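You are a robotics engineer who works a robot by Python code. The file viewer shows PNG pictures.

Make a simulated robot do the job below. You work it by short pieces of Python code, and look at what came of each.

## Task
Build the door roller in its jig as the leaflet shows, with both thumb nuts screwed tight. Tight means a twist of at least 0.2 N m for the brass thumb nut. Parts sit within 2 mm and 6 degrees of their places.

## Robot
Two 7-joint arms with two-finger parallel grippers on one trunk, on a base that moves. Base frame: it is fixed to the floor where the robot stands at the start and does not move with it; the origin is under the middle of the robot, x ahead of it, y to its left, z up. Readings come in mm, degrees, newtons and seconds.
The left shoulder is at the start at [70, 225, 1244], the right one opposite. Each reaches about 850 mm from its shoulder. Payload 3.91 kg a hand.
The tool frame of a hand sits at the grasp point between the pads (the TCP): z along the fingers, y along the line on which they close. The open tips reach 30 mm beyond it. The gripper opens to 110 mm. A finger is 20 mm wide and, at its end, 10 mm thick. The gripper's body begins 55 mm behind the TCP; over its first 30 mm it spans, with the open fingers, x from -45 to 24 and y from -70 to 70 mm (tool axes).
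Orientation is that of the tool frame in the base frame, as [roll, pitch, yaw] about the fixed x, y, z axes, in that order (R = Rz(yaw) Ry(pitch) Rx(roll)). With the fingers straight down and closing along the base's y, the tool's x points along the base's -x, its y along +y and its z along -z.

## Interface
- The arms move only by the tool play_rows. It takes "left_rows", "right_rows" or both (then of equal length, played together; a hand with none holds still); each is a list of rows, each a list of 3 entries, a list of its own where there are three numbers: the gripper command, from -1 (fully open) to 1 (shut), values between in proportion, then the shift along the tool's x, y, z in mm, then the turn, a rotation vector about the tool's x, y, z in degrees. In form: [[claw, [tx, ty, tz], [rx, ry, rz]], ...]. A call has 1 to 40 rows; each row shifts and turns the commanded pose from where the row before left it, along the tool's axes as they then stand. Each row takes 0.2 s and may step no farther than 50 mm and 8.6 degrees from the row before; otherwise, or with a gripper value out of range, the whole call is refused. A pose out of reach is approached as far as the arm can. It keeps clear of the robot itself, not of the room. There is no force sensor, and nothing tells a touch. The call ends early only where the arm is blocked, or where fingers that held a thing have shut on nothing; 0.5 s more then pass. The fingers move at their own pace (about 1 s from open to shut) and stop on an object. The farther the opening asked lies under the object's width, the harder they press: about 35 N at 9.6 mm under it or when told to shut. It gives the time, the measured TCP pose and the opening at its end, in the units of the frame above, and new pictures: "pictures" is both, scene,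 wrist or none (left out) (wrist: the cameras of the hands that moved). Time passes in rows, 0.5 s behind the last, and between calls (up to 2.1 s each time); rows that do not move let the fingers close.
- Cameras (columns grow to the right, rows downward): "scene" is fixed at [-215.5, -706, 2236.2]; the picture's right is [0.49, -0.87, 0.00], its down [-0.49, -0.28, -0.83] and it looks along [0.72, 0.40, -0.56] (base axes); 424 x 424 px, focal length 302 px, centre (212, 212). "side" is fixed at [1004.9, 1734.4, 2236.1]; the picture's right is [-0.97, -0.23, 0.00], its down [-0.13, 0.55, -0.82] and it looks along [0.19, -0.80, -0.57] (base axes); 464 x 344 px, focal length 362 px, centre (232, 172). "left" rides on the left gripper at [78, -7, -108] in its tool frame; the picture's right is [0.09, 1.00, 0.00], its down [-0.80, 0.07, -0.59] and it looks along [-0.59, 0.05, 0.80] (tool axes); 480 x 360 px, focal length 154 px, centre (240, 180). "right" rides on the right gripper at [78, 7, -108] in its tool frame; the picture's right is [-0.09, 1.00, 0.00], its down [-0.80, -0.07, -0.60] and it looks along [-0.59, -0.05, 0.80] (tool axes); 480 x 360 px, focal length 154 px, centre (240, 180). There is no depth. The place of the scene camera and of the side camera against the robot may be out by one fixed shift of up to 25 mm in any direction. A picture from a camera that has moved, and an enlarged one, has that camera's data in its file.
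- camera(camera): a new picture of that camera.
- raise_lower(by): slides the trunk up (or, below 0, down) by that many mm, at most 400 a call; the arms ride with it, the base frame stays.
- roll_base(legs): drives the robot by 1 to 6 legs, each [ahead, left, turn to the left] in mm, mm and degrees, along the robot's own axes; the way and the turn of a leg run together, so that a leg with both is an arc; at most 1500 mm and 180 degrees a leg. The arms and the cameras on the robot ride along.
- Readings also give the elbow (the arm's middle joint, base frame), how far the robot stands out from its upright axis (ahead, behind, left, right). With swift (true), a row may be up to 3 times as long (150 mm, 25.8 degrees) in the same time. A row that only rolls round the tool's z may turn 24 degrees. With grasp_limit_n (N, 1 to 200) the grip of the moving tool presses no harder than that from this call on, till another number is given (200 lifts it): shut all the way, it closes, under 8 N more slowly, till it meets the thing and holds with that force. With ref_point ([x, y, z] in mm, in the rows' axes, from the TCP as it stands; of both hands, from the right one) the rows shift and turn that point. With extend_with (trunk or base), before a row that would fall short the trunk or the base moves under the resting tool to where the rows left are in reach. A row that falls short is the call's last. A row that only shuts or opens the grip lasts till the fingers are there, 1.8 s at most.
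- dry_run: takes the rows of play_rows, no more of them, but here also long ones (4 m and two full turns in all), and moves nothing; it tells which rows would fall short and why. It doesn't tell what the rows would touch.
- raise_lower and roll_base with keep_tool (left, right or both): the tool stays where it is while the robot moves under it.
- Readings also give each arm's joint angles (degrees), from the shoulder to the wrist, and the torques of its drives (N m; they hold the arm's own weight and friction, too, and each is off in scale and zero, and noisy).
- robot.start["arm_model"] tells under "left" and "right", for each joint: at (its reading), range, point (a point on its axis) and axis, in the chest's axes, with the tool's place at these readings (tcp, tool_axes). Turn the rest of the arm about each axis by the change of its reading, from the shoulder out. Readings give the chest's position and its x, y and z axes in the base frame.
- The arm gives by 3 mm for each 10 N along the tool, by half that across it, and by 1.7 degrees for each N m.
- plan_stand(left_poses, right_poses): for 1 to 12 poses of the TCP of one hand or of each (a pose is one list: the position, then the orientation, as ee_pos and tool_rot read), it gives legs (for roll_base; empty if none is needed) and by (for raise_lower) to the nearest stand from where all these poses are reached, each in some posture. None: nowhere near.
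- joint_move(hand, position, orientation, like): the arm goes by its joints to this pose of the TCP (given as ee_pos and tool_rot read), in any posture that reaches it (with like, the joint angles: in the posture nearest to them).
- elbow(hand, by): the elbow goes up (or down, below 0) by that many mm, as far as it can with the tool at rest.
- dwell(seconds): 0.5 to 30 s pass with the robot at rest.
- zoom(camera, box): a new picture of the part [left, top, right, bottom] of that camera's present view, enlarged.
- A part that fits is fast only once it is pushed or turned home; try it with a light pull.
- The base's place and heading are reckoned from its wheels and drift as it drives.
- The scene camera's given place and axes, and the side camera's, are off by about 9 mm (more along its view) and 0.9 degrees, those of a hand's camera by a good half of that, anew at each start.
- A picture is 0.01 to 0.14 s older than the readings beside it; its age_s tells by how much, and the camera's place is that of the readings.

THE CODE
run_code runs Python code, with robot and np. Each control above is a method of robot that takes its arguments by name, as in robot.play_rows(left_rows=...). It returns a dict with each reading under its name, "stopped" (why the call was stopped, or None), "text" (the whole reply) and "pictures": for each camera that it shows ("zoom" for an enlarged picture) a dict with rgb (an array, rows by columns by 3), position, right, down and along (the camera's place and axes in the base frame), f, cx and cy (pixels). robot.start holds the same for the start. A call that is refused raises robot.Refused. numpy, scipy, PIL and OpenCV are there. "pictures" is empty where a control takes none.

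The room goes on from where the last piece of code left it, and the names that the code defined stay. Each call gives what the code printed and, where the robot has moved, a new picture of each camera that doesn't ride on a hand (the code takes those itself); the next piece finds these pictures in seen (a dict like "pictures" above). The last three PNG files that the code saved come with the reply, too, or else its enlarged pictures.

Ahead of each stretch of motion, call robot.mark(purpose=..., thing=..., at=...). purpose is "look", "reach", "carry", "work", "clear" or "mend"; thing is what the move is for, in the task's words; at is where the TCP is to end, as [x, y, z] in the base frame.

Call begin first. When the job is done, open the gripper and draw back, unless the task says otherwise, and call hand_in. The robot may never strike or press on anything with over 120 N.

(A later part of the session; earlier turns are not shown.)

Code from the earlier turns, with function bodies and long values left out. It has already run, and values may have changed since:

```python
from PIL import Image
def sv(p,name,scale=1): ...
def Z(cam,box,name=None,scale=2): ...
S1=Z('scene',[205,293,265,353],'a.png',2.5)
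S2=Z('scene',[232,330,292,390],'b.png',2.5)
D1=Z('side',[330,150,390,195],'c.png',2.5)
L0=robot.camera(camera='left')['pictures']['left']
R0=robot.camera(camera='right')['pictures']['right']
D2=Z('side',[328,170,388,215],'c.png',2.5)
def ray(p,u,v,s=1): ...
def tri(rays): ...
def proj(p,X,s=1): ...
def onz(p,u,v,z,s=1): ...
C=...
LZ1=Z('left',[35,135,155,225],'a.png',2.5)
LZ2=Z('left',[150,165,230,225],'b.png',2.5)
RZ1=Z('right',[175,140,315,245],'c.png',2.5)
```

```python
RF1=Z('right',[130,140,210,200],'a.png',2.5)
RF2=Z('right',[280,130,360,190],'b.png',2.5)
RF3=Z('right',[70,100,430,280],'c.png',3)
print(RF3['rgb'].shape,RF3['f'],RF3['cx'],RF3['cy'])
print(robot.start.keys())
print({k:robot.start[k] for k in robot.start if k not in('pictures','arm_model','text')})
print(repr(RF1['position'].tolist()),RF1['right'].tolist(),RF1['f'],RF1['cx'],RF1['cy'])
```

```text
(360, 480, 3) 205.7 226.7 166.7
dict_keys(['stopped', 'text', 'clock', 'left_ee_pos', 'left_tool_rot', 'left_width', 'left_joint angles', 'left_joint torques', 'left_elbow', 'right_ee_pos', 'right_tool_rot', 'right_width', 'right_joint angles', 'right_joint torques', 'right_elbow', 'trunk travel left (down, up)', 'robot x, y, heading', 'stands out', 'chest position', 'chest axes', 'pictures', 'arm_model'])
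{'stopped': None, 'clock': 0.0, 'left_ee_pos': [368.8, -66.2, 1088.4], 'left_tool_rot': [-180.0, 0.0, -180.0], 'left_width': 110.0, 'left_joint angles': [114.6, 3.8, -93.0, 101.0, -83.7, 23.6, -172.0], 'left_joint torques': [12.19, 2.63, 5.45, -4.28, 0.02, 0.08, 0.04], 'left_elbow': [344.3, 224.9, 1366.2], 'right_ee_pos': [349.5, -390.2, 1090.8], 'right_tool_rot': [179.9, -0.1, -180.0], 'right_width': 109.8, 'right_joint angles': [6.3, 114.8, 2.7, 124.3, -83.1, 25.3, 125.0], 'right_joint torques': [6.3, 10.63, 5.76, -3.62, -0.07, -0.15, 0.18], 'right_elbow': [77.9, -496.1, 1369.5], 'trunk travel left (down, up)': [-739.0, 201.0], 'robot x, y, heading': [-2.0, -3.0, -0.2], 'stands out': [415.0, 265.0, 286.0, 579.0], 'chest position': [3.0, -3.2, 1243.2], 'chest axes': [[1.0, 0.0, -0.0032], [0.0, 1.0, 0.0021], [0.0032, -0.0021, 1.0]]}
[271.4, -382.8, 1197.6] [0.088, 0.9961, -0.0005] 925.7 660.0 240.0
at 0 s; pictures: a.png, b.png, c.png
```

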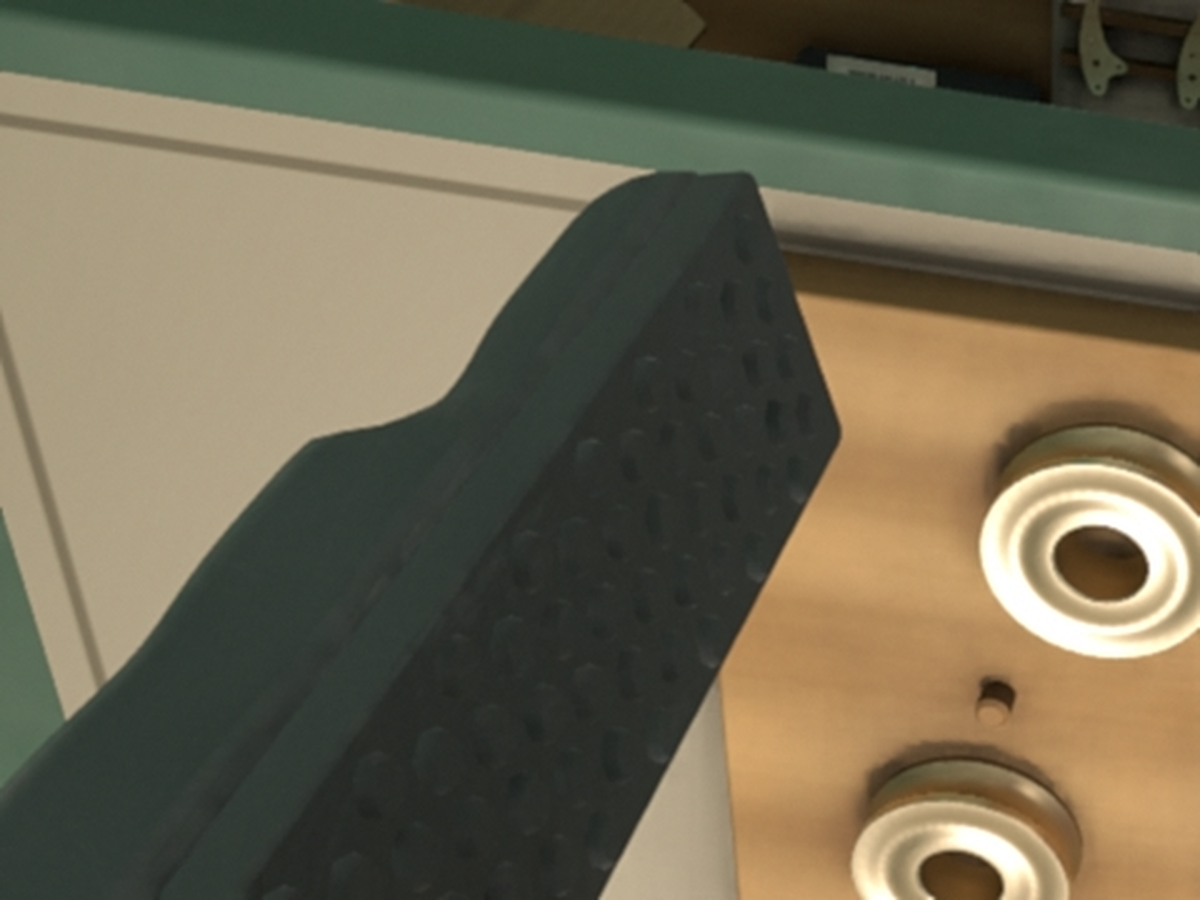

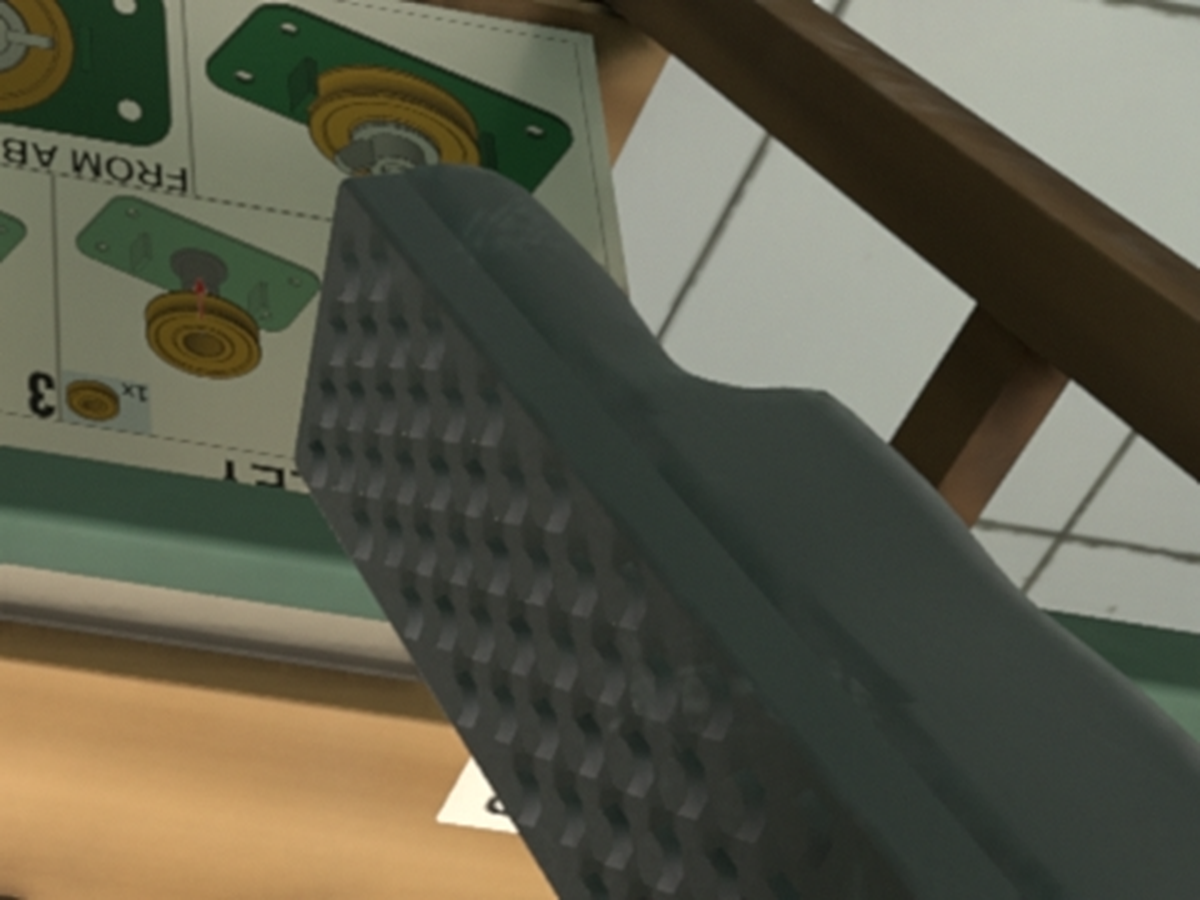

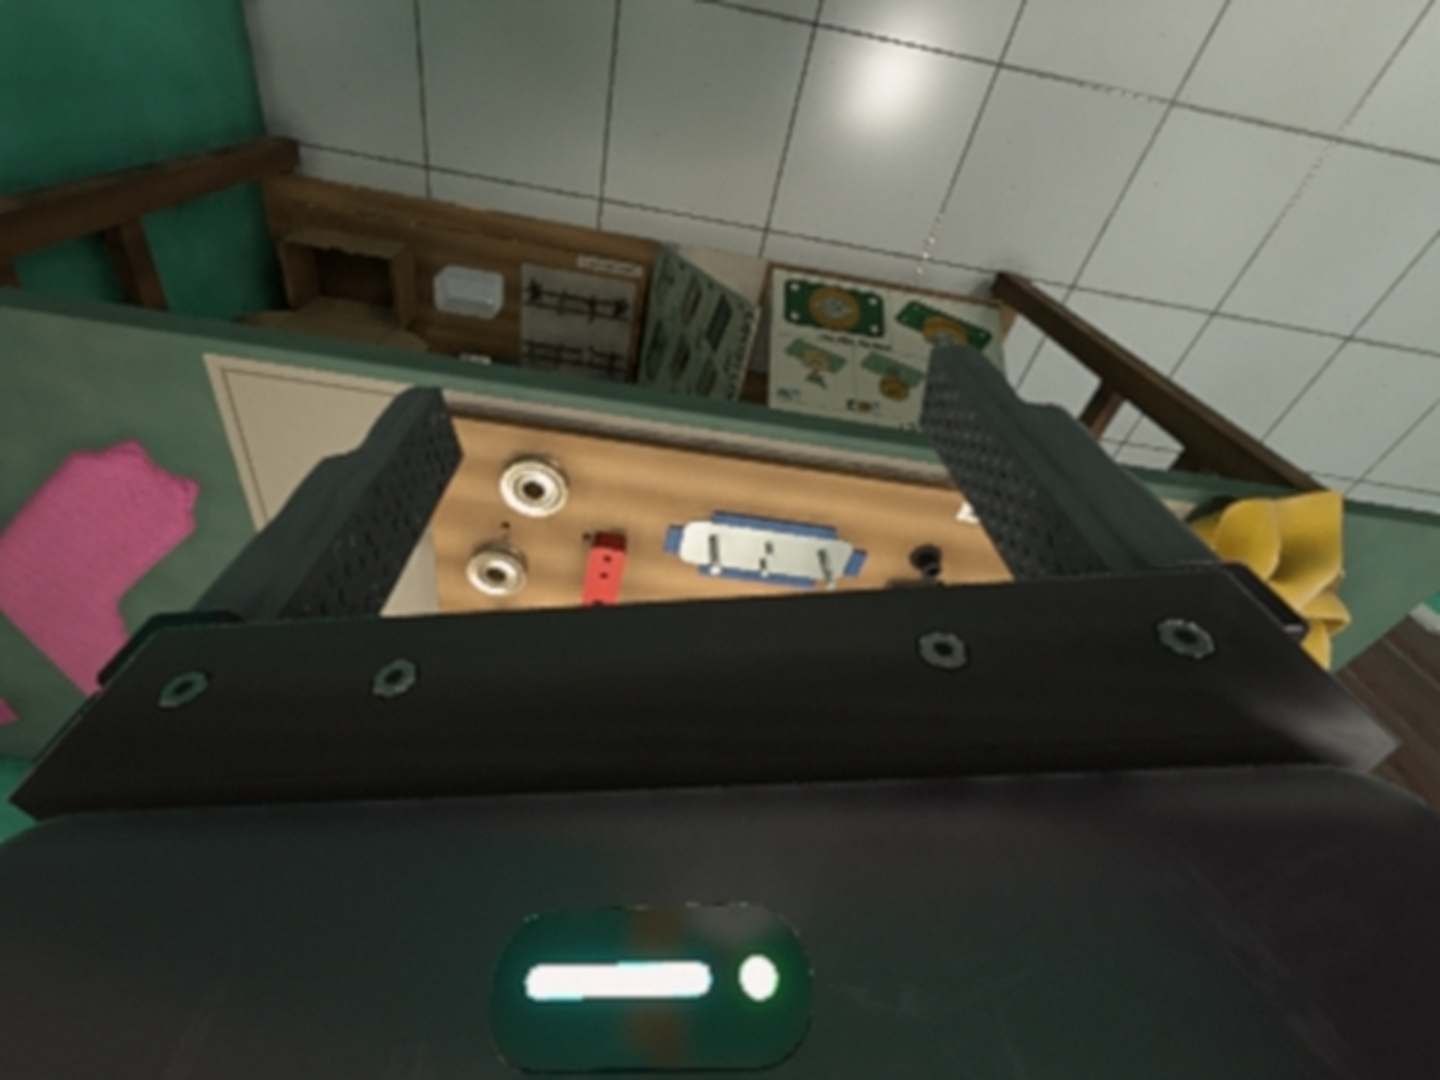

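```python
from scipy.spatial.transform import Rotation as Rot
from scipy.optimize import least_squares
def Rm(rpy): return Rot.from_euler('xyz',rpy,degrees=True).as_matrix()
def camR(p): 
    M=np.stack([p['right'],p['down'],p['along']],1); U,_,Vt=np.linalg.svd(M); return U@Vt
st=robot.start
MOUNT={}
for h,p in (('left',L0),('right',R0)):
    Rt=Rm(st[h+'_tool_rot']); t=np.array(st[h+'_ee_pos'])
    MOUNT[h]=(Rt.T@camR(p),Rt.T@(p['position']-t)); print(h,MOUNT[h][1],np.round(MOUNT[h][0].T,4).tolist())
Rt=Rm(st['right_tool_rot']); t=np.array(st['right_ee_pos'])
for p,y in((RF1,-54.9),(RF2,54.9)):
    for x in (10,-10): print(proj(p,t+Rt@np.array([x,y,30]),2.5))
LF1=Z('left',[135,135,215,195],'a.png',2.5)
LF2=Z('left',[275,150,355,210],'b.png',2.5)
Rt=Rm(st['left_tool_rot']); t=np.array(st['left_ee_pos'])
for p,y in((LF1,-55),(LF2,55)):
    for x in (10,-10): print(proj(p,t+Rt@np.array([x,y,30]),2.5))
```

```text
left [  76.5   -7.7 -108. ] [[0.0888, 0.996, -0.0008], [-0.8008, 0.071, -0.5948], [-0.5924, 0.0534, 0.8039]]
right [  78.29    7.59 -106.65] [[-0.088, 0.9961, 0.0021], [-0.8006, -0.0695, -0.5951], [-0.5927, -0.0541, 0.8036]]
[807.43 263.93]
[892.37 511.86]
[236.9  280.94]
[200.27 547.97]
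[743.11 171.03]
[779.1  440.59]
[324.92  82.9 ]
[239.25 333.1 ]
at 0 s; pictures: a.png, b.png
```

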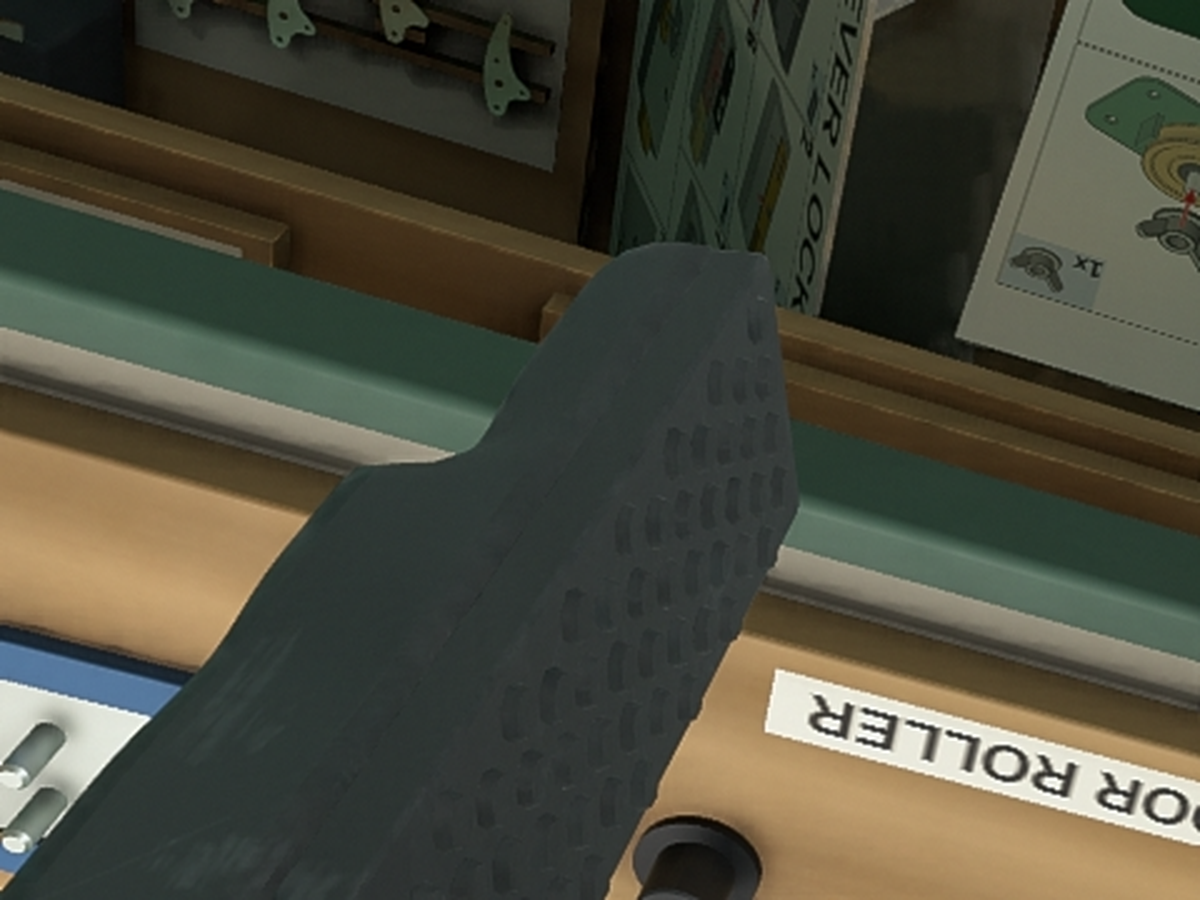

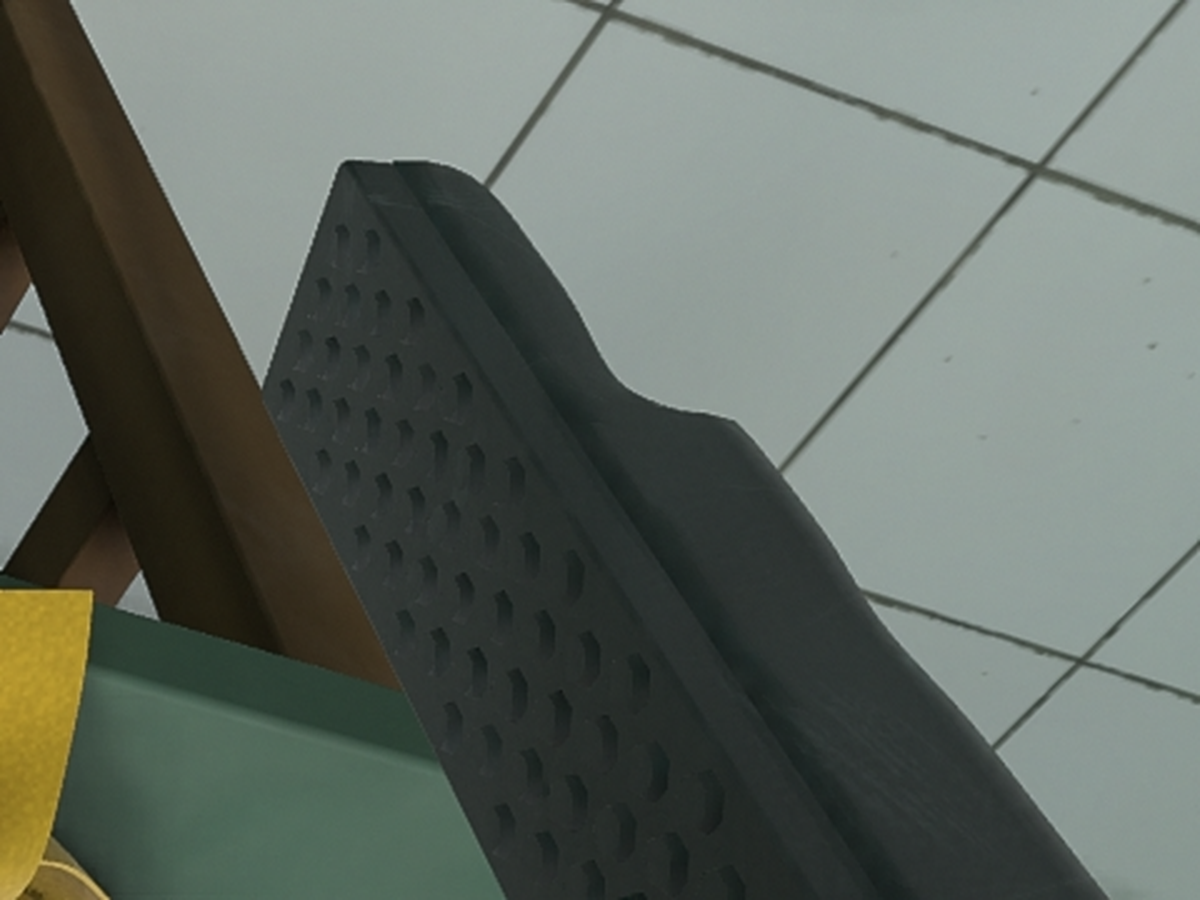

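```python
def nrm(p,u,v,s=2.5): return np.array([(u/s-p['cx'])/p['f'],(v/s-p['cy'])/p['f']])
FING={'right':[((10,-54.9,30),nrm(RF1,752,172)),((-10,-54.9,30),nrm(RF1,842,434)),((10,54.9,30),nrm(RF2,341,178)),((-10,54.9,30),nrm(RF2,295,462))],
'left':[((10,-55,30),nrm(LF1,767,253)),((-10,-55,30),nrm(LF1,800,510)),((10,55,30),nrm(LF2,341,159)),((-10,55,30),nrm(LF2,260,397))]}
def adj(R,t,x): return R@Rot.from_rotvec(np.radians(x[:3])).as_matrix(), t+R@x[3:6]
def pn(R,t,X):
    d=(np.asarray(X,float)-t)@R; return d[...,:2]/d[...,2:]
C['wh2']+=[(LZ1,272,250),(RZ1,243,322)];C['wh1']+=[(LZ1,255,475),(RZ1,163,503)]
C['wa2']+=[(LZ1,337,628)];C['wa1']+=[(LZ1,562,677)];C['nutB']+=[(LZ1,496,745)]
C['redbig']+=[(LZ1,566,591)];C['redmid']+=[(LZ1,551,514),(RZ1,394,505)];C['redend']+=[(LZ1,541,468),(RZ1,402,469)]
C['studR']+=[(LZ1,793,532),(RZ1,633,495)];C['pinF']+=[(LZ1,1011,563),(RZ1,739,500)];C['pinN']+=[(LZ1,1009,518),(RZ1,752,464)]
C['cFR']+=[(LZ1,246,738)]
C['studL']=[(D1,722,577),(RZ1,880,526)]
C['bushB']=[(D1,687,756),(LZ2,448,469),(RZ1,1098,496)]
C['plR']=[(D1,522,744),(LZ2,444,601)]
C['cNL']=[(D2,831,691),(LZ2,1156,355)]
C['lab1']=[(D2,881,472),(LZ2,551,220)];C['lab2']=[(D2,820,665),(LZ2,1103,367)];C['lab3']=[(D2,767,651),(LZ2,1083,424)];C['lab4']=[(D2,830,460),(LZ2,539,281),(RZ1,1150,384)]
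cams=[S1,D1,L0,R0]
def cid(p): return int(np.argmin([np.linalg.norm(c['position']-p['position']) for c in cams]))
names=list(C)
X0=np.array([tri([ray(p,a,b,2.5) for p,a,b in C[k]])[0] for k in names])
def res(x):
    cs=[adj(camR(c),c['position'],x[6*i:6*i+6]) for i,c in enumerate(cams)]
    sh=x[24:27]; X=x[27:].reshape(-1,3); r=[]
    for j,k in enumerate(names):
        for p,a,b in C[k]:
            i=cid(p);R,t=cs[i]
            r+=list((pn(R,t+(sh if i<2 else 0),X[j])-nrm(p,a,b))*p['f']/0.5)
    for i,h in((2,'left'),(3,'right')):
        Rt=Rm(st[h+'_tool_rot']); t=np.array(st[h+'_ee_pos'])
        for P,n in FING[h]: r+=list((pn(*cs[i],t+Rt@np.array(P))-n)*925/4)
    for i in range(4): r+=list(x[6*i:6*i+3]/(0.6 if i<2 else .4))+list(x[6*i+3:6*i+6]/(7 if i<2 else 5))
    r+=list(sh/12)
    zs=X[[names.index(k) for k in('cFR','cNR','cNL','lab1','lab4')],2]; r+=list((zs-zs.mean())/0.3)
    return np.array(r)
s=least_squares(res,np.r_[np.zeros(27),X0.ravel()])
print(s.cost,s.x[:24].reshape(4,6),s.x[24:27])
P0=dict(zip(names,s.x[27:].reshape(-1,3)))
CS0=[adj(camR(c),c['position']+(s.x[24:27] if i<2 else 0),s.x[6*i:6*i+6]) for i,c in enumerate(cams)]
X_ba0=s.x.copy()
def onz2(cam,n,z):
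    R,t=cam; d=R@np.r_[n,1]; return t+d*(z-t[2])/d[2]
P0['plL']=onz2(CS0[1],nrm(D2,506,500),P0['plR'][2])
e=P0['cNL']-P0['cNR']; yaw0=np.degrees(np.arctan2(e[1],e[0]))-90; print('yaw',yaw0)
Rb=Rm([0,0,yaw0])
for k in P0: print(k,P0[k],Rb.T@P0[k])
for h in FING:
    f=lambda x: np.r_[np.concatenate([(pn(*adj(*MOUNT[h],x),P)-n)*925/0.5 for P,n in FING[h]]),x[:3]/.5,x[3:]/6]
    q=least_squares(f,np.zeros(6)); print(h,q.x,q.fun[:8])
```

```text
26.19505646703153 [[-0.07  0.66  0.38 -1.39 -2.05 -4.81]
 [-0.15 -0.19  0.27 -2.95  0.77  1.1 ]
 [ 0.49  0.16 -0.   -1.91 -3.49 -0.44]
 [-0.14  0.12 -0.36 -1.44  3.59 12.85]] [-0.46  0.14  9.23]
yaw -14.34397257941859
nutA [ 751.26 -357.95  847.96] [ 816.52 -160.68  847.96]
nutB [ 700.72 -538.55  848.08] [ 812.29 -348.17  848.08]
wa1 [ 667.83 -504.15  847.54] [ 771.91 -322.98  847.54]
wa2 [ 652.91 -562.1   847.6 ] [ 771.81 -382.82  847.6 ]
wh1 [ 593.03 -551.31  848.5 ] [ 711.13 -387.2   848.5 ]
wh2 [ 517.44 -505.36  848.32] [ 626.51 -361.42  848.32]
redbig [ 623.93 -477.61  854.85] [ 722.8  -308.15  854.85]
redmid [ 594.32 -468.33  854.89] [ 691.82 -306.49  854.89]
redend [ 578.   -463.33  854.92] [ 674.77 -305.69  854.92]
bushA [ 728.45 -288.62  852.71] [777.25 -99.15 852.71]
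studR [ 578.56 -385.69  873.04] [ 656.07 -230.33  873.04]
pinF [ 604.66 -348.78  850.97] [ 672.22 -188.11  850.97]
pinN [ 588.22 -344.5   850.97] [ 655.23 -188.03  850.97]
cFR [ 719.54 -635.96  835.17] [ 854.66 -437.88  835.17]
cNR [ 462.13 -569.12  834.97] [ 588.72 -436.89  834.97]
pegA [ 751.48 -181.19  840.76] [772.94  10.63 840.76]
pegB [ 733.12 -253.35  840.67] [773.03 -63.82 840.67]
studL [ 600.   -304.24  871.95] [ 656.66 -146.11  871.95]
bushB [ 612.21 -224.86  852.3 ] [648.84 -66.18 852.3 ]
plR [ 661.95 -236.01  840.62] [699.78 -64.66 840.62]
cNL [585.41 -87.01 834.82] [588.72  60.73 834.82]
lab1 [ 561.63 -203.89  835.45] [594.63 -58.4  835.45]
lab2 [588.43 -97.52 835.86] [594.24  51.3  835.86]
lab3 [ 604.12 -101.2   835.62] [610.36  51.62 835.62]
lab4 [ 576.96 -207.82  835.25] [610.46 -58.4  835.25]
plL [ 682.59 -155.64  840.62] [699.87  18.32 840.62]
right [-2.15  0.3  -0.04 -2.09 -1.44 12.38] [-2.7  -3.58  4.59  3.84  2.09 -3.76 -3.87  4.17]
left [-0.68 -0.33  0.03 -0.37 -6.75 -0.65] [-0.92 -1.36  1.68  1.59  1.89 -1.94 -2.74  1.94]
at 0 s; pictures: none, as the robot has not moved
```

```python
AM=robot.start['arm_model']
def fk(h,q,allp=False):
    m=AM[h]; R=np.eye(3); t=np.zeros(3); pts=[]
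    for i in range(7):
        a=np.array(m['axis'][i]);a=a/np.linalg.norm(a);p=np.array(m['point'][i])
        pts.append(R@p+t)
        Ri=Rot.from_rotvec(a*np.radians(q[i]-m['at'][i])).as_matrix()
        t=t+R@(p-Ri@p);R=R@Ri
    T=R@np.array(m['tcp'])+t; RT=R@np.array(m['tool_axes']).T
    return (T,RT,pts) if allp else (T,RT)
def ik(h,P,R,q0,w=0.01):
    rg=np.array(AM[h]['range'])
    def f(q):
        T,RT=fk(h,q); return np.r_[T-P,np.degrees(Rot.from_matrix(RT@R.T).as_rotvec())*5,w*(q-q0)]
    s=least_squares(f,np.clip(q0,rg[:,0]+.1,rg[:,1]-.1),bounds=(rg[:,0],rg[:,1]))
    return s.x,np.linalg.norm(s.fun[:6])
q0=np.array(st['right_joint angles'])
for fwd,lat,dz in((170,0,0),(220,0,0),(220,0,80),(220,-60,50),(220,60,50)):
    print('---',fwd,lat,dz)
    for k in('bushB','bushA','studL','studR','wh1','wh2','wa2','nutA','nutB','plL'):
        P=Rb.T@P0[k]+np.array([-fwd,-lat,20-1243-dz])
        q,e=ik('right',P,Rm([180,0,180]),q0); print(k,np.round(q),round(e,1))
poses=[[*(P0[k]+[0,0,dz]),180,0,180+yaw0] for k in('bushA','wh2','nutA','nutB','plL','studL') for dz in(20,110)]
print(robot.plan_stand(right_poses=[[float(v) for v in p] for p in poses])['text'])
```

```text
--- 170 0 0
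bushB [-66. 147.  46. 111. -44.   7. 164.] 95.0
bushA [-66. 147.  43.  96. -41.  13. 154.] 131.5
studL [-66. 147.  43. 105. -49.  11. 159.] 42.5
studR [-66. 147.  36.  98. -48.  15. 151.] 0.7
wh1 [-66. 147.  14.  79. -30.  29. 139.] 6.8
wh2 [-61. 133.  22.  98. -42.  14. 135.] 0.0
wa2 [-66. 147.  17.  75. -30.  30. 138.] 46.4
nutA [-66. 147.  39.  89. -39.  17. 148.] 128.0
nutB [-66. 147.  22.  75. -32.  28. 139.] 76.2
plL [-66. 147.  48. 110. -40.   7. 165.] 170.5
--- 220 0 0
bushB [-66. 147.  46. 117. -45.   4. 168.] 80.8
bushA [-66. 147.  43. 101. -43.  11. 157.] 107.0
studL [-66. 147.  43. 112. -50.   7. 163.] 24.7
studR [-61. 145.  32. 110. -45.  10. 156.] 0.0
wh1 [ 60.  58. -67.  78. -84. -14. 105.] 0.0
wh2 [-55. 126.  18. 108. -44.   7. 134.] 0.0
wa2 [-66. 147.  15.  79. -30.  29. 139.] 14.2
nutA [-66. 147.  39.  94. -41.  15. 151.] 99.5
nutB [-66. 147.  21.  79. -33.  27. 139.] 42.9
plL [-66. 147.  48. 115. -41.   5. 168.] 154.6
--- 220 0 80
bushB [-66. 147.  35. 118. -33.   0. 165.] 126.0
bushA [-66. 147.  34. 103. -32.   8. 157.] 150.3
studL [-66. 147.  31. 113. -35.   2. 161.] 71.0
studR [-66. 147.  23. 108. -32.   5. 156.] 30.9
wh1 [ 41.  49. -46.  66. -80. -28.  93.] 0.0
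wh2 [ 23.  59. -38.  91. -80. -28. 105.] 0.0
wa2 [ 54.  38. -53.  44. -77. -27.  84.] 0.0
nutA [-66. 147.  30.  97. -30.  11. 152.] 144.1
nutB [ 60.  27. -52.  26. -74. -31.  76.] 0.0
plL [-66. 147.  39. 115. -32.   2. 166.] 196.9
--- 220 -60 50
bushB [-66. 147.  42. 119. -37.   1. 169.] 145.3
bushA [-66. 147.  41. 106. -35.   8. 160.] 165.0
studL [-66. 147.  40. 116. -40.   3. 166.] 86.3
studR [-66. 147.  33. 111. -40.   5. 160.] 38.4
wh1 [ 47.  49. -55.  76. -84. -26. 107.] 0.0
wh2 [-66. 142.  18. 107. -31.   4. 148.] 0.0
wa2 [ 54.  37. -52.  55. -84. -30.  97.] 0.0
nutA [-66. 147.  37.  99. -34.  11. 155.] 152.9
nutB [-66. 147.  22.  87. -29.  19. 145.] 82.7
plL [-66. 147.  46. 117. -34.   3. 169.] 219.3
--- 220 60 50
bushB [-66. 147.  34. 115. -37.   2. 163.] 72.9
bushA [-66. 147.  33.  99. -35.  11. 154.] 104.2
studL [-66. 147.  30. 109. -38.   6. 158.] 21.7
studR [-66. 140.  25. 104. -39.   8. 147.] 0.0
wh1 [ 44.  54. -44.  62. -83. -25.  86.] 0.0
wh2 [ 22.  66. -33.  89. -81. -22.  99.] 0.0
wa2 [ 58.  42. -53.  38. -79. -25.  76.] 0.0
nutA [-66. 147.  28.  92. -32.  15. 149.] 103.8
nutB [ 63.  30. -43.  20. -76. -37.  66.] 0.0
plL [-66. 147.  39. 113. -35.   4. 164.] 142.7
legs: [[225.0, 0.0, 0.0]]
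by: 0.0
at 0 s; pictures: scene, side
```

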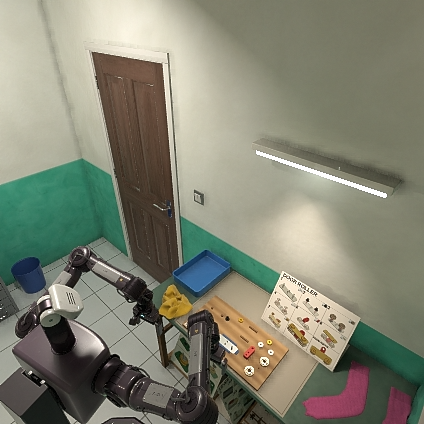

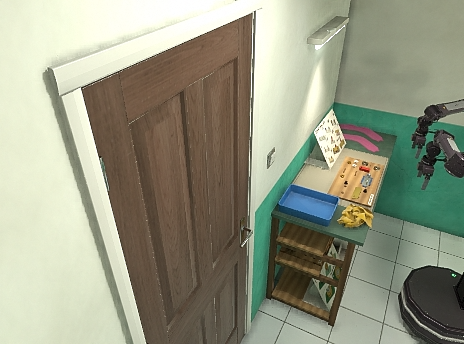

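```python
def ikm(h,P,R,q0):
    rg=np.array(AM[h]['range']); mid=rg.mean(1); hw=(rg[:,1]-rg[:,0])/2
    def f(q):
        T,RT=fk(h,q); return np.r_[T-P,np.degrees(Rot.from_matrix(RT@R.T).as_rotvec())*5,(((q-mid)/hw)**4)[:6]]
    s=least_squares(f,np.clip(q0,rg[:,0]+.1,rg[:,1]-.1),bounds=(rg[:,0],rg[:,1]),max_nfev=200)
    return s.x,np.linalg.norm(s.fun[:6])
qb=np.array([70,40,-50,80,-70,-10,110.])
for fwd,lat,dz in((200,0,0),(200,0,-80),(230,40,0),(230,40,50)):
    print('---',fwd,lat,dz)
    for k,zz in(('bushB',20),('bushA',20),('studL',20),('studL',120),('studR',20),('wh2',20),('wh2',120),('wa2',20),('nutA',20),('nutB',20),('nutB',120),('plR',30)):
        P=Rb.T@P0[k]+np.array([-fwd,-lat,zz-1243-dz])
        q,e=ikm('right',P,Rm([180,0,180]),qb); print(k,zz,np.round(q),round(e,1),np.round(fk('right',q,True)[2][3]))
```

```text
--- 200 0 0
bushB 20 [  95.   19. -118.   95.  -64.    3.  165.] 0.0 [ 354. -306.   19.]
bushA 20 [  91.   11. -118.   60.  -66.   15.  142.] 0.0 [ 364. -263.   -1.]
studL 20 [  99.   33. -118.  101.  -65.    3.  156.] 0.0 [ 325. -371.   31.]
studL 120 [ 117.   33. -123.  107.  -67.   17.  161.] 0.0 [ 303. -370.  113.]
studR 20 [  98.   47. -118.  102.  -67.    1.  144.] 0.0 [ 283. -430.   24.]
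wh2 20 [  89.   68. -111.  100.  -69.   -4.  122.] 0.0 [ 195. -494.   -7.]
wh2 120 [ 118.   69. -127.  107.  -77.    7.  126.] 0.0 [ 181. -496.   49.]
wa2 20 [  89.   41. -115.   57.  -67.   13.  108.] 0.0 [ 303. -408.  -11.]
nutA 20 [  88.   12. -119.   46.  -67.   19.  129.] 0.0 [ 363. -265.  -16.]
nutB 20 [  87.   29. -118.   42.  -68.   20.  108.] 0.0 [ 336. -352.  -20.]
nutB 120 [ 103.   31. -128.   53.  -72.   28.  112.] 0.0 [ 326. -364.   51.]
plR 30 [  94.   15. -117.   82.  -64.    7.  157.] 0.0 [ 360. -285.   12.]
--- 200 0 -80
bushB 20 [ 110.   20. -120.  102.  -64.   14.  170.] 0.0 [ 340. -307.   90.]
bushA 20 [ 104.   12. -123.   68.  -67.   24.  147.] 0.0 [ 356. -268.   63.]
studL 20 [ 114.   33. -122.  106.  -66.   14.  161.] 0.0 [ 309. -371.   97.]
studL 120 [ 131.   31. -126.  108.  -68.   29.  162.] 0.0 [ 273. -363.  168.]
studR 20 [ 115.   47. -125.  108.  -70.   12.  148.] 0.0 [ 268. -429.   85.]
wh2 20 [ 112.   69. -124.  106.  -76.    4.  125.] 0.0 [ 184. -497.   38.]
wh2 120 [ 139.   65. -138.  109.  -82.   17.  127.] 0.0 [ 169. -488.   98.]
wa2 20 [ 103.   43. -124.   64.  -71.   20.  112.] 0.0 [ 293. -414.   45.]
nutA 20 [ 101.   13. -125.   56.  -68.   27.  134.] 0.0 [ 358. -276.   47.]
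nutB 20 [ 100.   31. -126.   52.  -71.   26.  112.] 0.0 [ 328. -364.   38.]
nutB 120 [ 115.   28. -137.   54.  -75.   37.  112.] 0.0 [ 317. -353.  102.]
plR 30 [ 107.   16. -121.   89.  -65.   17.  163.] 0.0 [ 349. -287.   80.]
--- 230 40 0
bushB 20 [  95.   29. -118.  105.  -64.   -2.  165.] 0.0 [ 338. -350.   18.]
bushA 20 [  93.   22. -117.   74.  -65.   10.  144.] 0.0 [ 351. -317.    7.]
studL 20 [  99.   43. -119.  109.  -67.   -1.  154.] 0.0 [ 296. -414.   28.]
studL 120 [ 120.   42. -124.  115.  -69.   14.  159.] 0.0 [ 274. -412.  107.]
studR 20 [  98.   57. -118.  108.  -69.   -2.  140.] 0.0 [ 244. -464.   18.]
wh2 20 [  85.   77. -106.  103.  -70.   -5.  115.] 0.0 [ 152. -510.  -12.]
wh2 120 [ 118.   79. -124.  109.  -82.    3.  119.] 0.0 [ 136. -514.   26.]
wa2 20 [  89.   50. -114.   63.  -68.   11.  105.] 0.0 [ 273. -440.   -9.]
nutA 20 [  90.   23. -117.   62.  -66.   13.  131.] 0.0 [ 349. -325.   -5.]
nutB 20 [  88.   39. -116.   52.  -68.   15.  106.] 0.0 [ 310. -397.  -13.]
nutB 120 [ 106.   40. -127.   61.  -72.   23.  110.] 0.0 [ 299. -404.   56.]
plR 30 [  94.   25. -117.   93.  -64.    3.  158.] 0.0 [ 346. -332.   15.]
--- 230 40 50
bushB 20 [  85.   28. -115.   99.  -64.   -8.  160.] 0.0 [ 337. -349.  -29.]
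bushA 20 [  84.   20. -113.   67.  -65.    5.  139.] 0.0 [ 351. -310.  -35.]
studL 20 [  88.   42. -114.  103.  -65.   -7.  150.] 0.0 [ 299. -411.  -15.]
studL 120 [ 109.   43. -122.  113.  -68.    6.  157.] 0.0 [ 288. -414.   69.]
studR 20 [  86.   56. -112.  103.  -66.   -8.  136.] 0.0 [ 248. -461.  -19.]
wh2 20 [ 71.  74. -98.  97. -64.  -8. 112.] 0.0 [ 162. -505.  -35.]
wh2 120 [ 101.   79. -114.  106.  -76.   -2.  117.] 0.0 [ 142. -513.    8.]
wa2 20 [  80.   47. -108.   56.  -65.    8.  102.] 0.0 [ 280. -429.  -43.]
nutA 20 [  82.   21. -112.   54.  -65.    9.  126.] 0.0 [ 349. -313.  -45.]
nutB 20 [  80.   36. -110.   43.  -65.   13.  102.] 0.0 [ 316. -382.  -51.]
nutB 120 [  97.   40. -121.   58.  -70.   19.  109.] 0.0 [ 305. -404.   22.]
plR 30 [  85.   24. -114.   87.  -64.   -3.  153.] 0.0 [ 346. -328.  -31.]
at 0 s; pictures: none, as the robot has not moved
```

```python
def rows_between(poses,g=-1):
    rows=[]
    for (p0,R0_),(p1,R1_) in zip(poses[:-1],poses[1:]):
        rows.append([g,[float(v) for v in R0_.T@(p1-p0)],[float(v) for v in np.degrees(Rot.from_matrix(R0_.T@R1_).as_rotvec())]])
    return rows
B={k:Rb.T@P0[k] for k in P0}
B['plC']=np.array([692,-23,840.]);B['jigC']=np.array([664,-188,862.])
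def test(u,v,hd,seq,dz=0):
    Rr=Rm([0,0,hd]); ps=[(np.array(st['right_ee_pos']),Rm(st['right_tool_rot']))]
    for k,zz,cd in seq:
        ps.append((Rr.T@(B[k]-[u,v,dz])+[0,0,zz],Rm([180,0,cd-hd])))
    r=robot.dry_run(right_rows=rows_between(ps)); print(u,v,hd,r['text'])
def pp(a,b,c1=200,c2=200): return [(a,90,c1),(a,20,c1),(a,90,c1),(b,70,c2),(b,0,c2),(b,70,c2)]
seq1=pp('bushB','studL')+pp('bushA','studR')+pp('wh1','studL')+pp('wh2','studR')+pp('wa2','studL')+pp('redmid','pinF',180,180)
seq2=[('studL',70,200)]+pp('plC','jigC',270,360)+[('jigC',30,90),('jigC',70,0)]+pp('nutA','studL',270,270)+pp('nutB','studR',270,270)
for u,v,hd in((200,110,14.3),(220,110,14.3),(220,40,0)):
    test(u,v,hd,seq1);test(u,v,hd,seq2)
# base front and bench
print(tri([ray(L0,540,122,2),ray(R0,660,96,2)]),tri([ray(L0,487,119,2),ray(R0,598,104,2)]))
print(Rb.T@onz(R0,0,232,815,2),Rb.T@onz(R0,888,377,815,2),Rb.T@onz(R0,288,181,0,2),Rb.T@onz(R0,641,246,0,2),Rb.T@onz(R0,250,50,0,2))
```

```text
200 110 14.3 every row is in reach
200 110 14.3 every row is in reach
220 110 14.3 every row is in reach
220 110 14.3 every row is in reach
220 40 0 right hand would fall short: row 1, 2, 3, 4, 5, 7, 8, 9, 10, 17, 26, 29, 35 (row 1: the arm would meet the other arm; short by 62.0 mm and 4.0 degrees; another posture of the arm reaches the last pose; with extend_with the robot looks for a place from which the rows are in reach)
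220 40 0 right hand would fall short: row 2, 3, 4, 5, 10, 11, 12, 13, 14, 16, 17, 18 (row 2: joint 1, 2 at its end (1 is at the shoulder); short by 99.0 mm and 53.0 degrees; another posture of the arm reaches the last pose; with extend_with the robot looks for a place from which the rows are in reach)
(array([247.13,  85.  , 153.78]), [10.09215586870956, 10.092155868709566]) (array([249.82, -56.32, 102.26]), [12.287434780128105, 12.287434780128095])
[ 542.73 -847.74  815.  ] [563.75 393.14 815.  ] [ 593.09 -923.01    0.  ] [601.21 353.58   0.  ] [ 279.57 -962.8     0.  ]
at 0 s; pictures: scene, side
```

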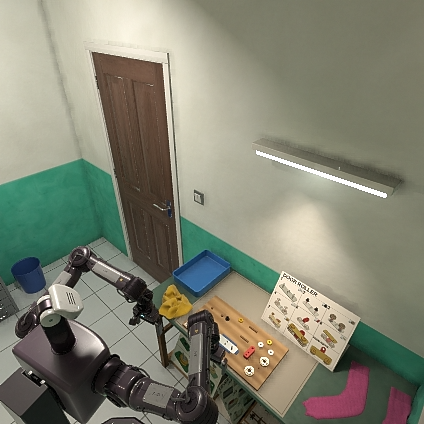

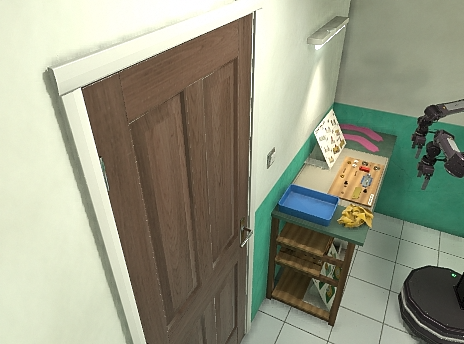

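```python
us=[]
for a,b in(((360,218),(468,232)),((421,240),(523,241)),((537,267),(641,246))):
    X,e=tri([ray(L0,*a,2),ray(R0,*b,2)]); print(Rb.T@X,e); us.append((Rb.T@X)[0])
if min(us)>530:
    robot.mark(purpose='reach',thing='door roller jig and its parts',at=[583,-330,1091])
    r=robot.roll_base(legs=[[234,60,0]]); print(r['text']); last=r
    L1=robot.camera(camera='left')['pictures']['left']; sv(L1,'a.png',2)
    rr=robot.camera(camera='right'); R1=rr['pictures']['right']; sv(R1,'b.png',2); print(rr['text'],rr.keys())
```

```text
[ 642.24 -298.56   93.16] [8.334500234984308, 8.334500234984207]
[655.43 -96.91  47.25] [11.58004914704417, 11.580049147043942]
[608.09 341.69  32.81] [13.892888144960663, 13.89288814496042]
clock: 2.5
left_ee_pos: [604.6, -1.4, 1087.1]
left_tool_rot: [180.0, -0.1, -179.6]
left_width: 110.0
left_joint angles: [114.6, 3.7, -93.1, 100.9, -83.7, 23.7, -172.1]
left_joint torques: [12.27, 2.75, 5.85, -3.26, 0.06, 0.13, 0.08]
left_elbow: [577.0, 291.7, 1369.3]
right_ee_pos: [587.2, -325.9, 1089.2]
right_tool_rot: [180.0, -0.2, -179.6]
right_width: 109.8
right_joint angles: [6.1, 114.8, 2.8, 124.1, -83.1, 25.4, 125.0]
right_joint torques: [6.62, 10.02, 5.58, -3.28, -0.19, -0.18, 0.15]
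right_elbow: [313.2, -434.2, 1370.7]
trunk travel left (down, up): [-739.0, 201.0]
robot x, y, heading: [233.5, 65.1, 0.4]
stands out: [416.0, 265.0, 286.0, 579.0]
chest position: [239.3, 60.6, 1243.1]
chest axes: [[1.0, 0.0059, -0.004], [-0.0059, 1.0, 0.0019], [0.004, -0.0019, 1.0]]
taken dict_keys(['stopped', 'text', 'taken', 'pictures'])
at 3 s; pictures: scene, side, a.png, b.png
```

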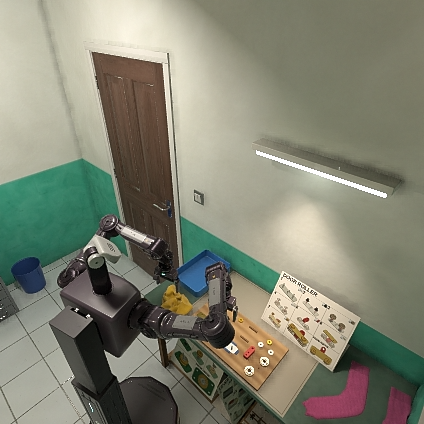

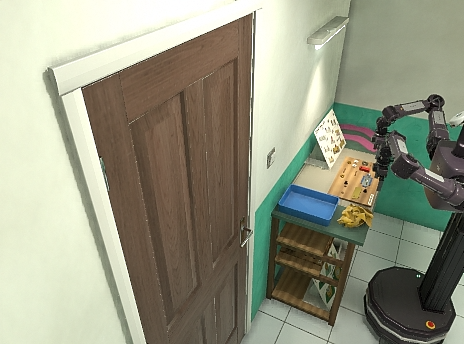

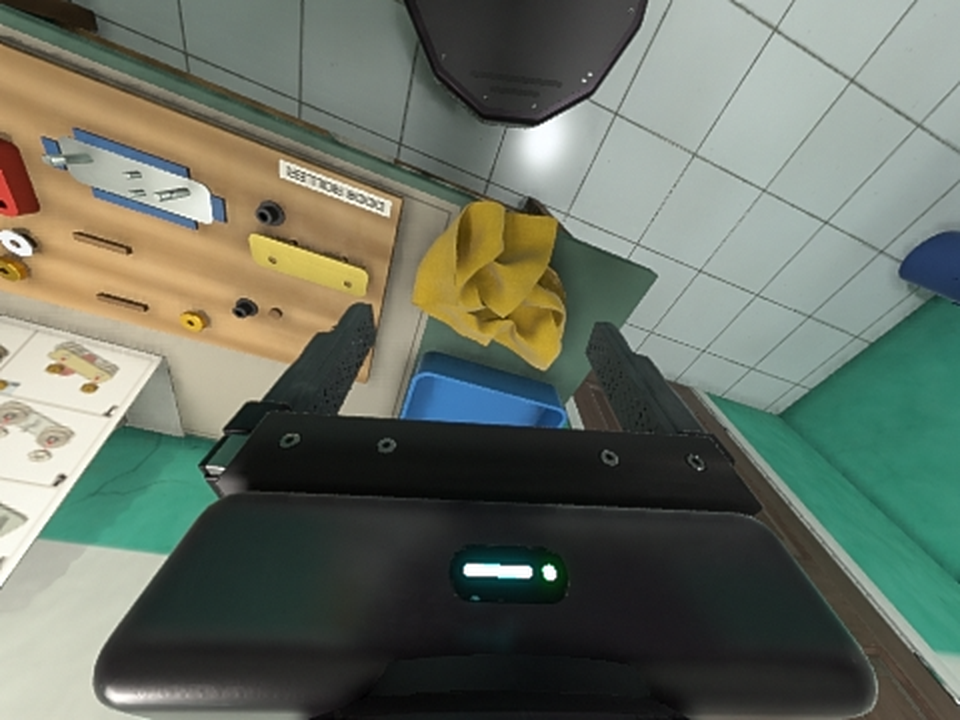

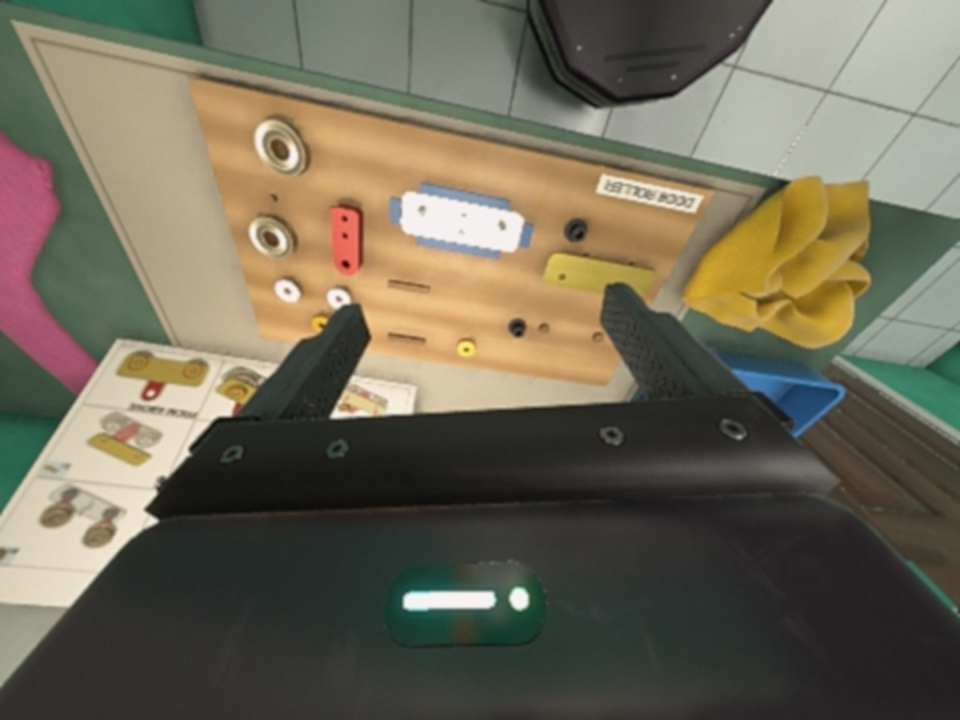

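```python
import time, cv2
SZ={'left':(480,360,80,60),'right':(480,360,80,60),'scene':(424,424,70,70),'side':(464,344,77,57)}
class Shot:
    def __init__(s,cam,full=None,tiles=None,rd=None):
        s.cam=cam; s.live=full is None
        s.full=full if full is not None else robot.camera(camera=cam)['pictures'][cam]
        s.tiles=list(tiles or []); s.rd=rd
        s.R0=Rb.T@camR(s.full); s.t0=Rb.T@np.array(s.full['position'])
        s.R,s.t=adj(s.R0,s.t0,CAL[cam])
    def px(s,X):
        return pn(s.R,s.t,X)*s.full['f']+[s.full['cx'],s.full['cy']]
    def cover(s,X,pad=4):
        W,H,w,h=SZ[s.cam]; uv=np.atleast_2d(s.px(X)); lo=np.maximum(uv.min(0)-pad,0); hi=np.minimum(uv.max(0)+pad,[W,H])
        if (hi<=lo).any(): return
        def pos(a,b,w,W):
            n=max(1,int(np.ceil((b-a-w)/(w-6)))+1)
            c=[(a+b-w)/2] if n==1 else np.linspace(a,b-w,n)
            return [int(np.clip(round(x),0,W-w)) for x in c]
        for x in pos(lo[0],hi[0],w,W):
            for y in pos(lo[1],hi[1],h,H): s.tiles.append(Z(s.cam,[x,y,x+w,y+h]))
    def grab(s,c,r=20,z0=None):
        c=np.array(c,float); zs=[c[2]] if z0 is None else [c[2],z0]
        s.cover(np.array([[c[0]+r*np.cos(a),c[1]+r*np.sin(a),z] for a in np.arange(8)*np.pi/4 for z in zs]),2)
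    def sample(s,X):
        n=pn(s.R,s.t,X); out=np.zeros(X.shape[:-1]+(3,),np.float32); done=np.zeros(X.shape[:-1],bool)
        L=[]
        for p in s.tiles:
            uv=n*p['f']+[p['cx']-.5,p['cy']-.5]; H,W=p['rgb'].shape[:2]
            m=(uv[...,0]>1)&(uv[...,0]<W-2)&(uv[...,1]>1)&(uv[...,1]<H-2)
            if m.any(): L.append((m.sum(),p,uv,m))
        L.sort(key=lambda a:-a[0])
        p=s.full; uv=n*p['f']+[p['cx']-.5,p['cy']-.5]; L.append((0,p,uv,np.ones_like(done)))
        for _,p,uv,m in L:
            k=m&~done
            if not k.any(): continue
            im=cv2.remap(p['rgb'].astype(np.float32),uv[...,0].astype(np.float32),uv[...,1].astype(np.float32),cv2.INTER_CUBIC)
            o=m&done
            if o.sum()>30: im=im*np.median((out[o]+3)/(im[o]+3),0)
            out[k]=im[k]; done|=m
        return np.clip(out,0,255)
    def top(s,c,half=(25,25),k=8):
        # picture: up=+u, left=+v
        if np.isscalar(half): half=(half,half)
        ii,jj=np.mgrid[0:int(2*half[0]*k),0:int(2*half[1]*k)]
        X=np.stack([c[0]+half[0]-(ii+.5)/k,c[1]+half[1]-(jj+.5)/k,np.full(ii.shape,float(c[2]))],-1)
        return s.sample(X).astype(np.uint8)
    def onz(s,n,z):
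        n=np.asarray(n); d=np.concatenate([n,np.ones(n.shape[:-1]+(1,))],-1)@s.R.T
        return s.t+d*((z-s.t[2])/d[...,2:])
CAL={'scene':X_ba0[:6].copy(),'side':X_ba0[6:12].copy(),'left':X_ba0[12:18].copy(),'right':X_ba0[18:24].copy()}
t0=time.time()
sR1=Shot('right',rd=last); sL1=Shot('left',rd=last)
brd=np.array([[u,v,835] for u in(588,855) for v in(-438,61)])
sR1.cover(brd); sL1.cover(brd); print(len(sR1.tiles),len(sL1.tiles),time.time()-t0)
Image.fromarray(sR1.top((720,-188,835),(140,255),3)).save('a.png')
Image.fromarray(sL1.top((720,-188,835),(140,255),3)).save('b.png')
for h,p in (('left',L1),('right',R1)):
    Rt=Rm(last[h+'_tool_rot']); t=np.array(last[h+'_ee_pos'])
    print(h,Rt.T@(p['position']-t),np.degrees(Rot.from_matrix(Rt.T@camR(p)@MOUNT[h][0].T).as_rotvec()),p['position'])
```

```text
12 12 17.344043970108032
left [  74.44   -6.68 -107.67] [-0.11  0.04  0.01] [ 530.4   -8.6 1194.9]
right [  77.04    7.14 -109.83] [-0.11  0.07  0.16] [ 510.5 -319.3 1199.3]
at 3 s; pictures: a.png, b.png
```

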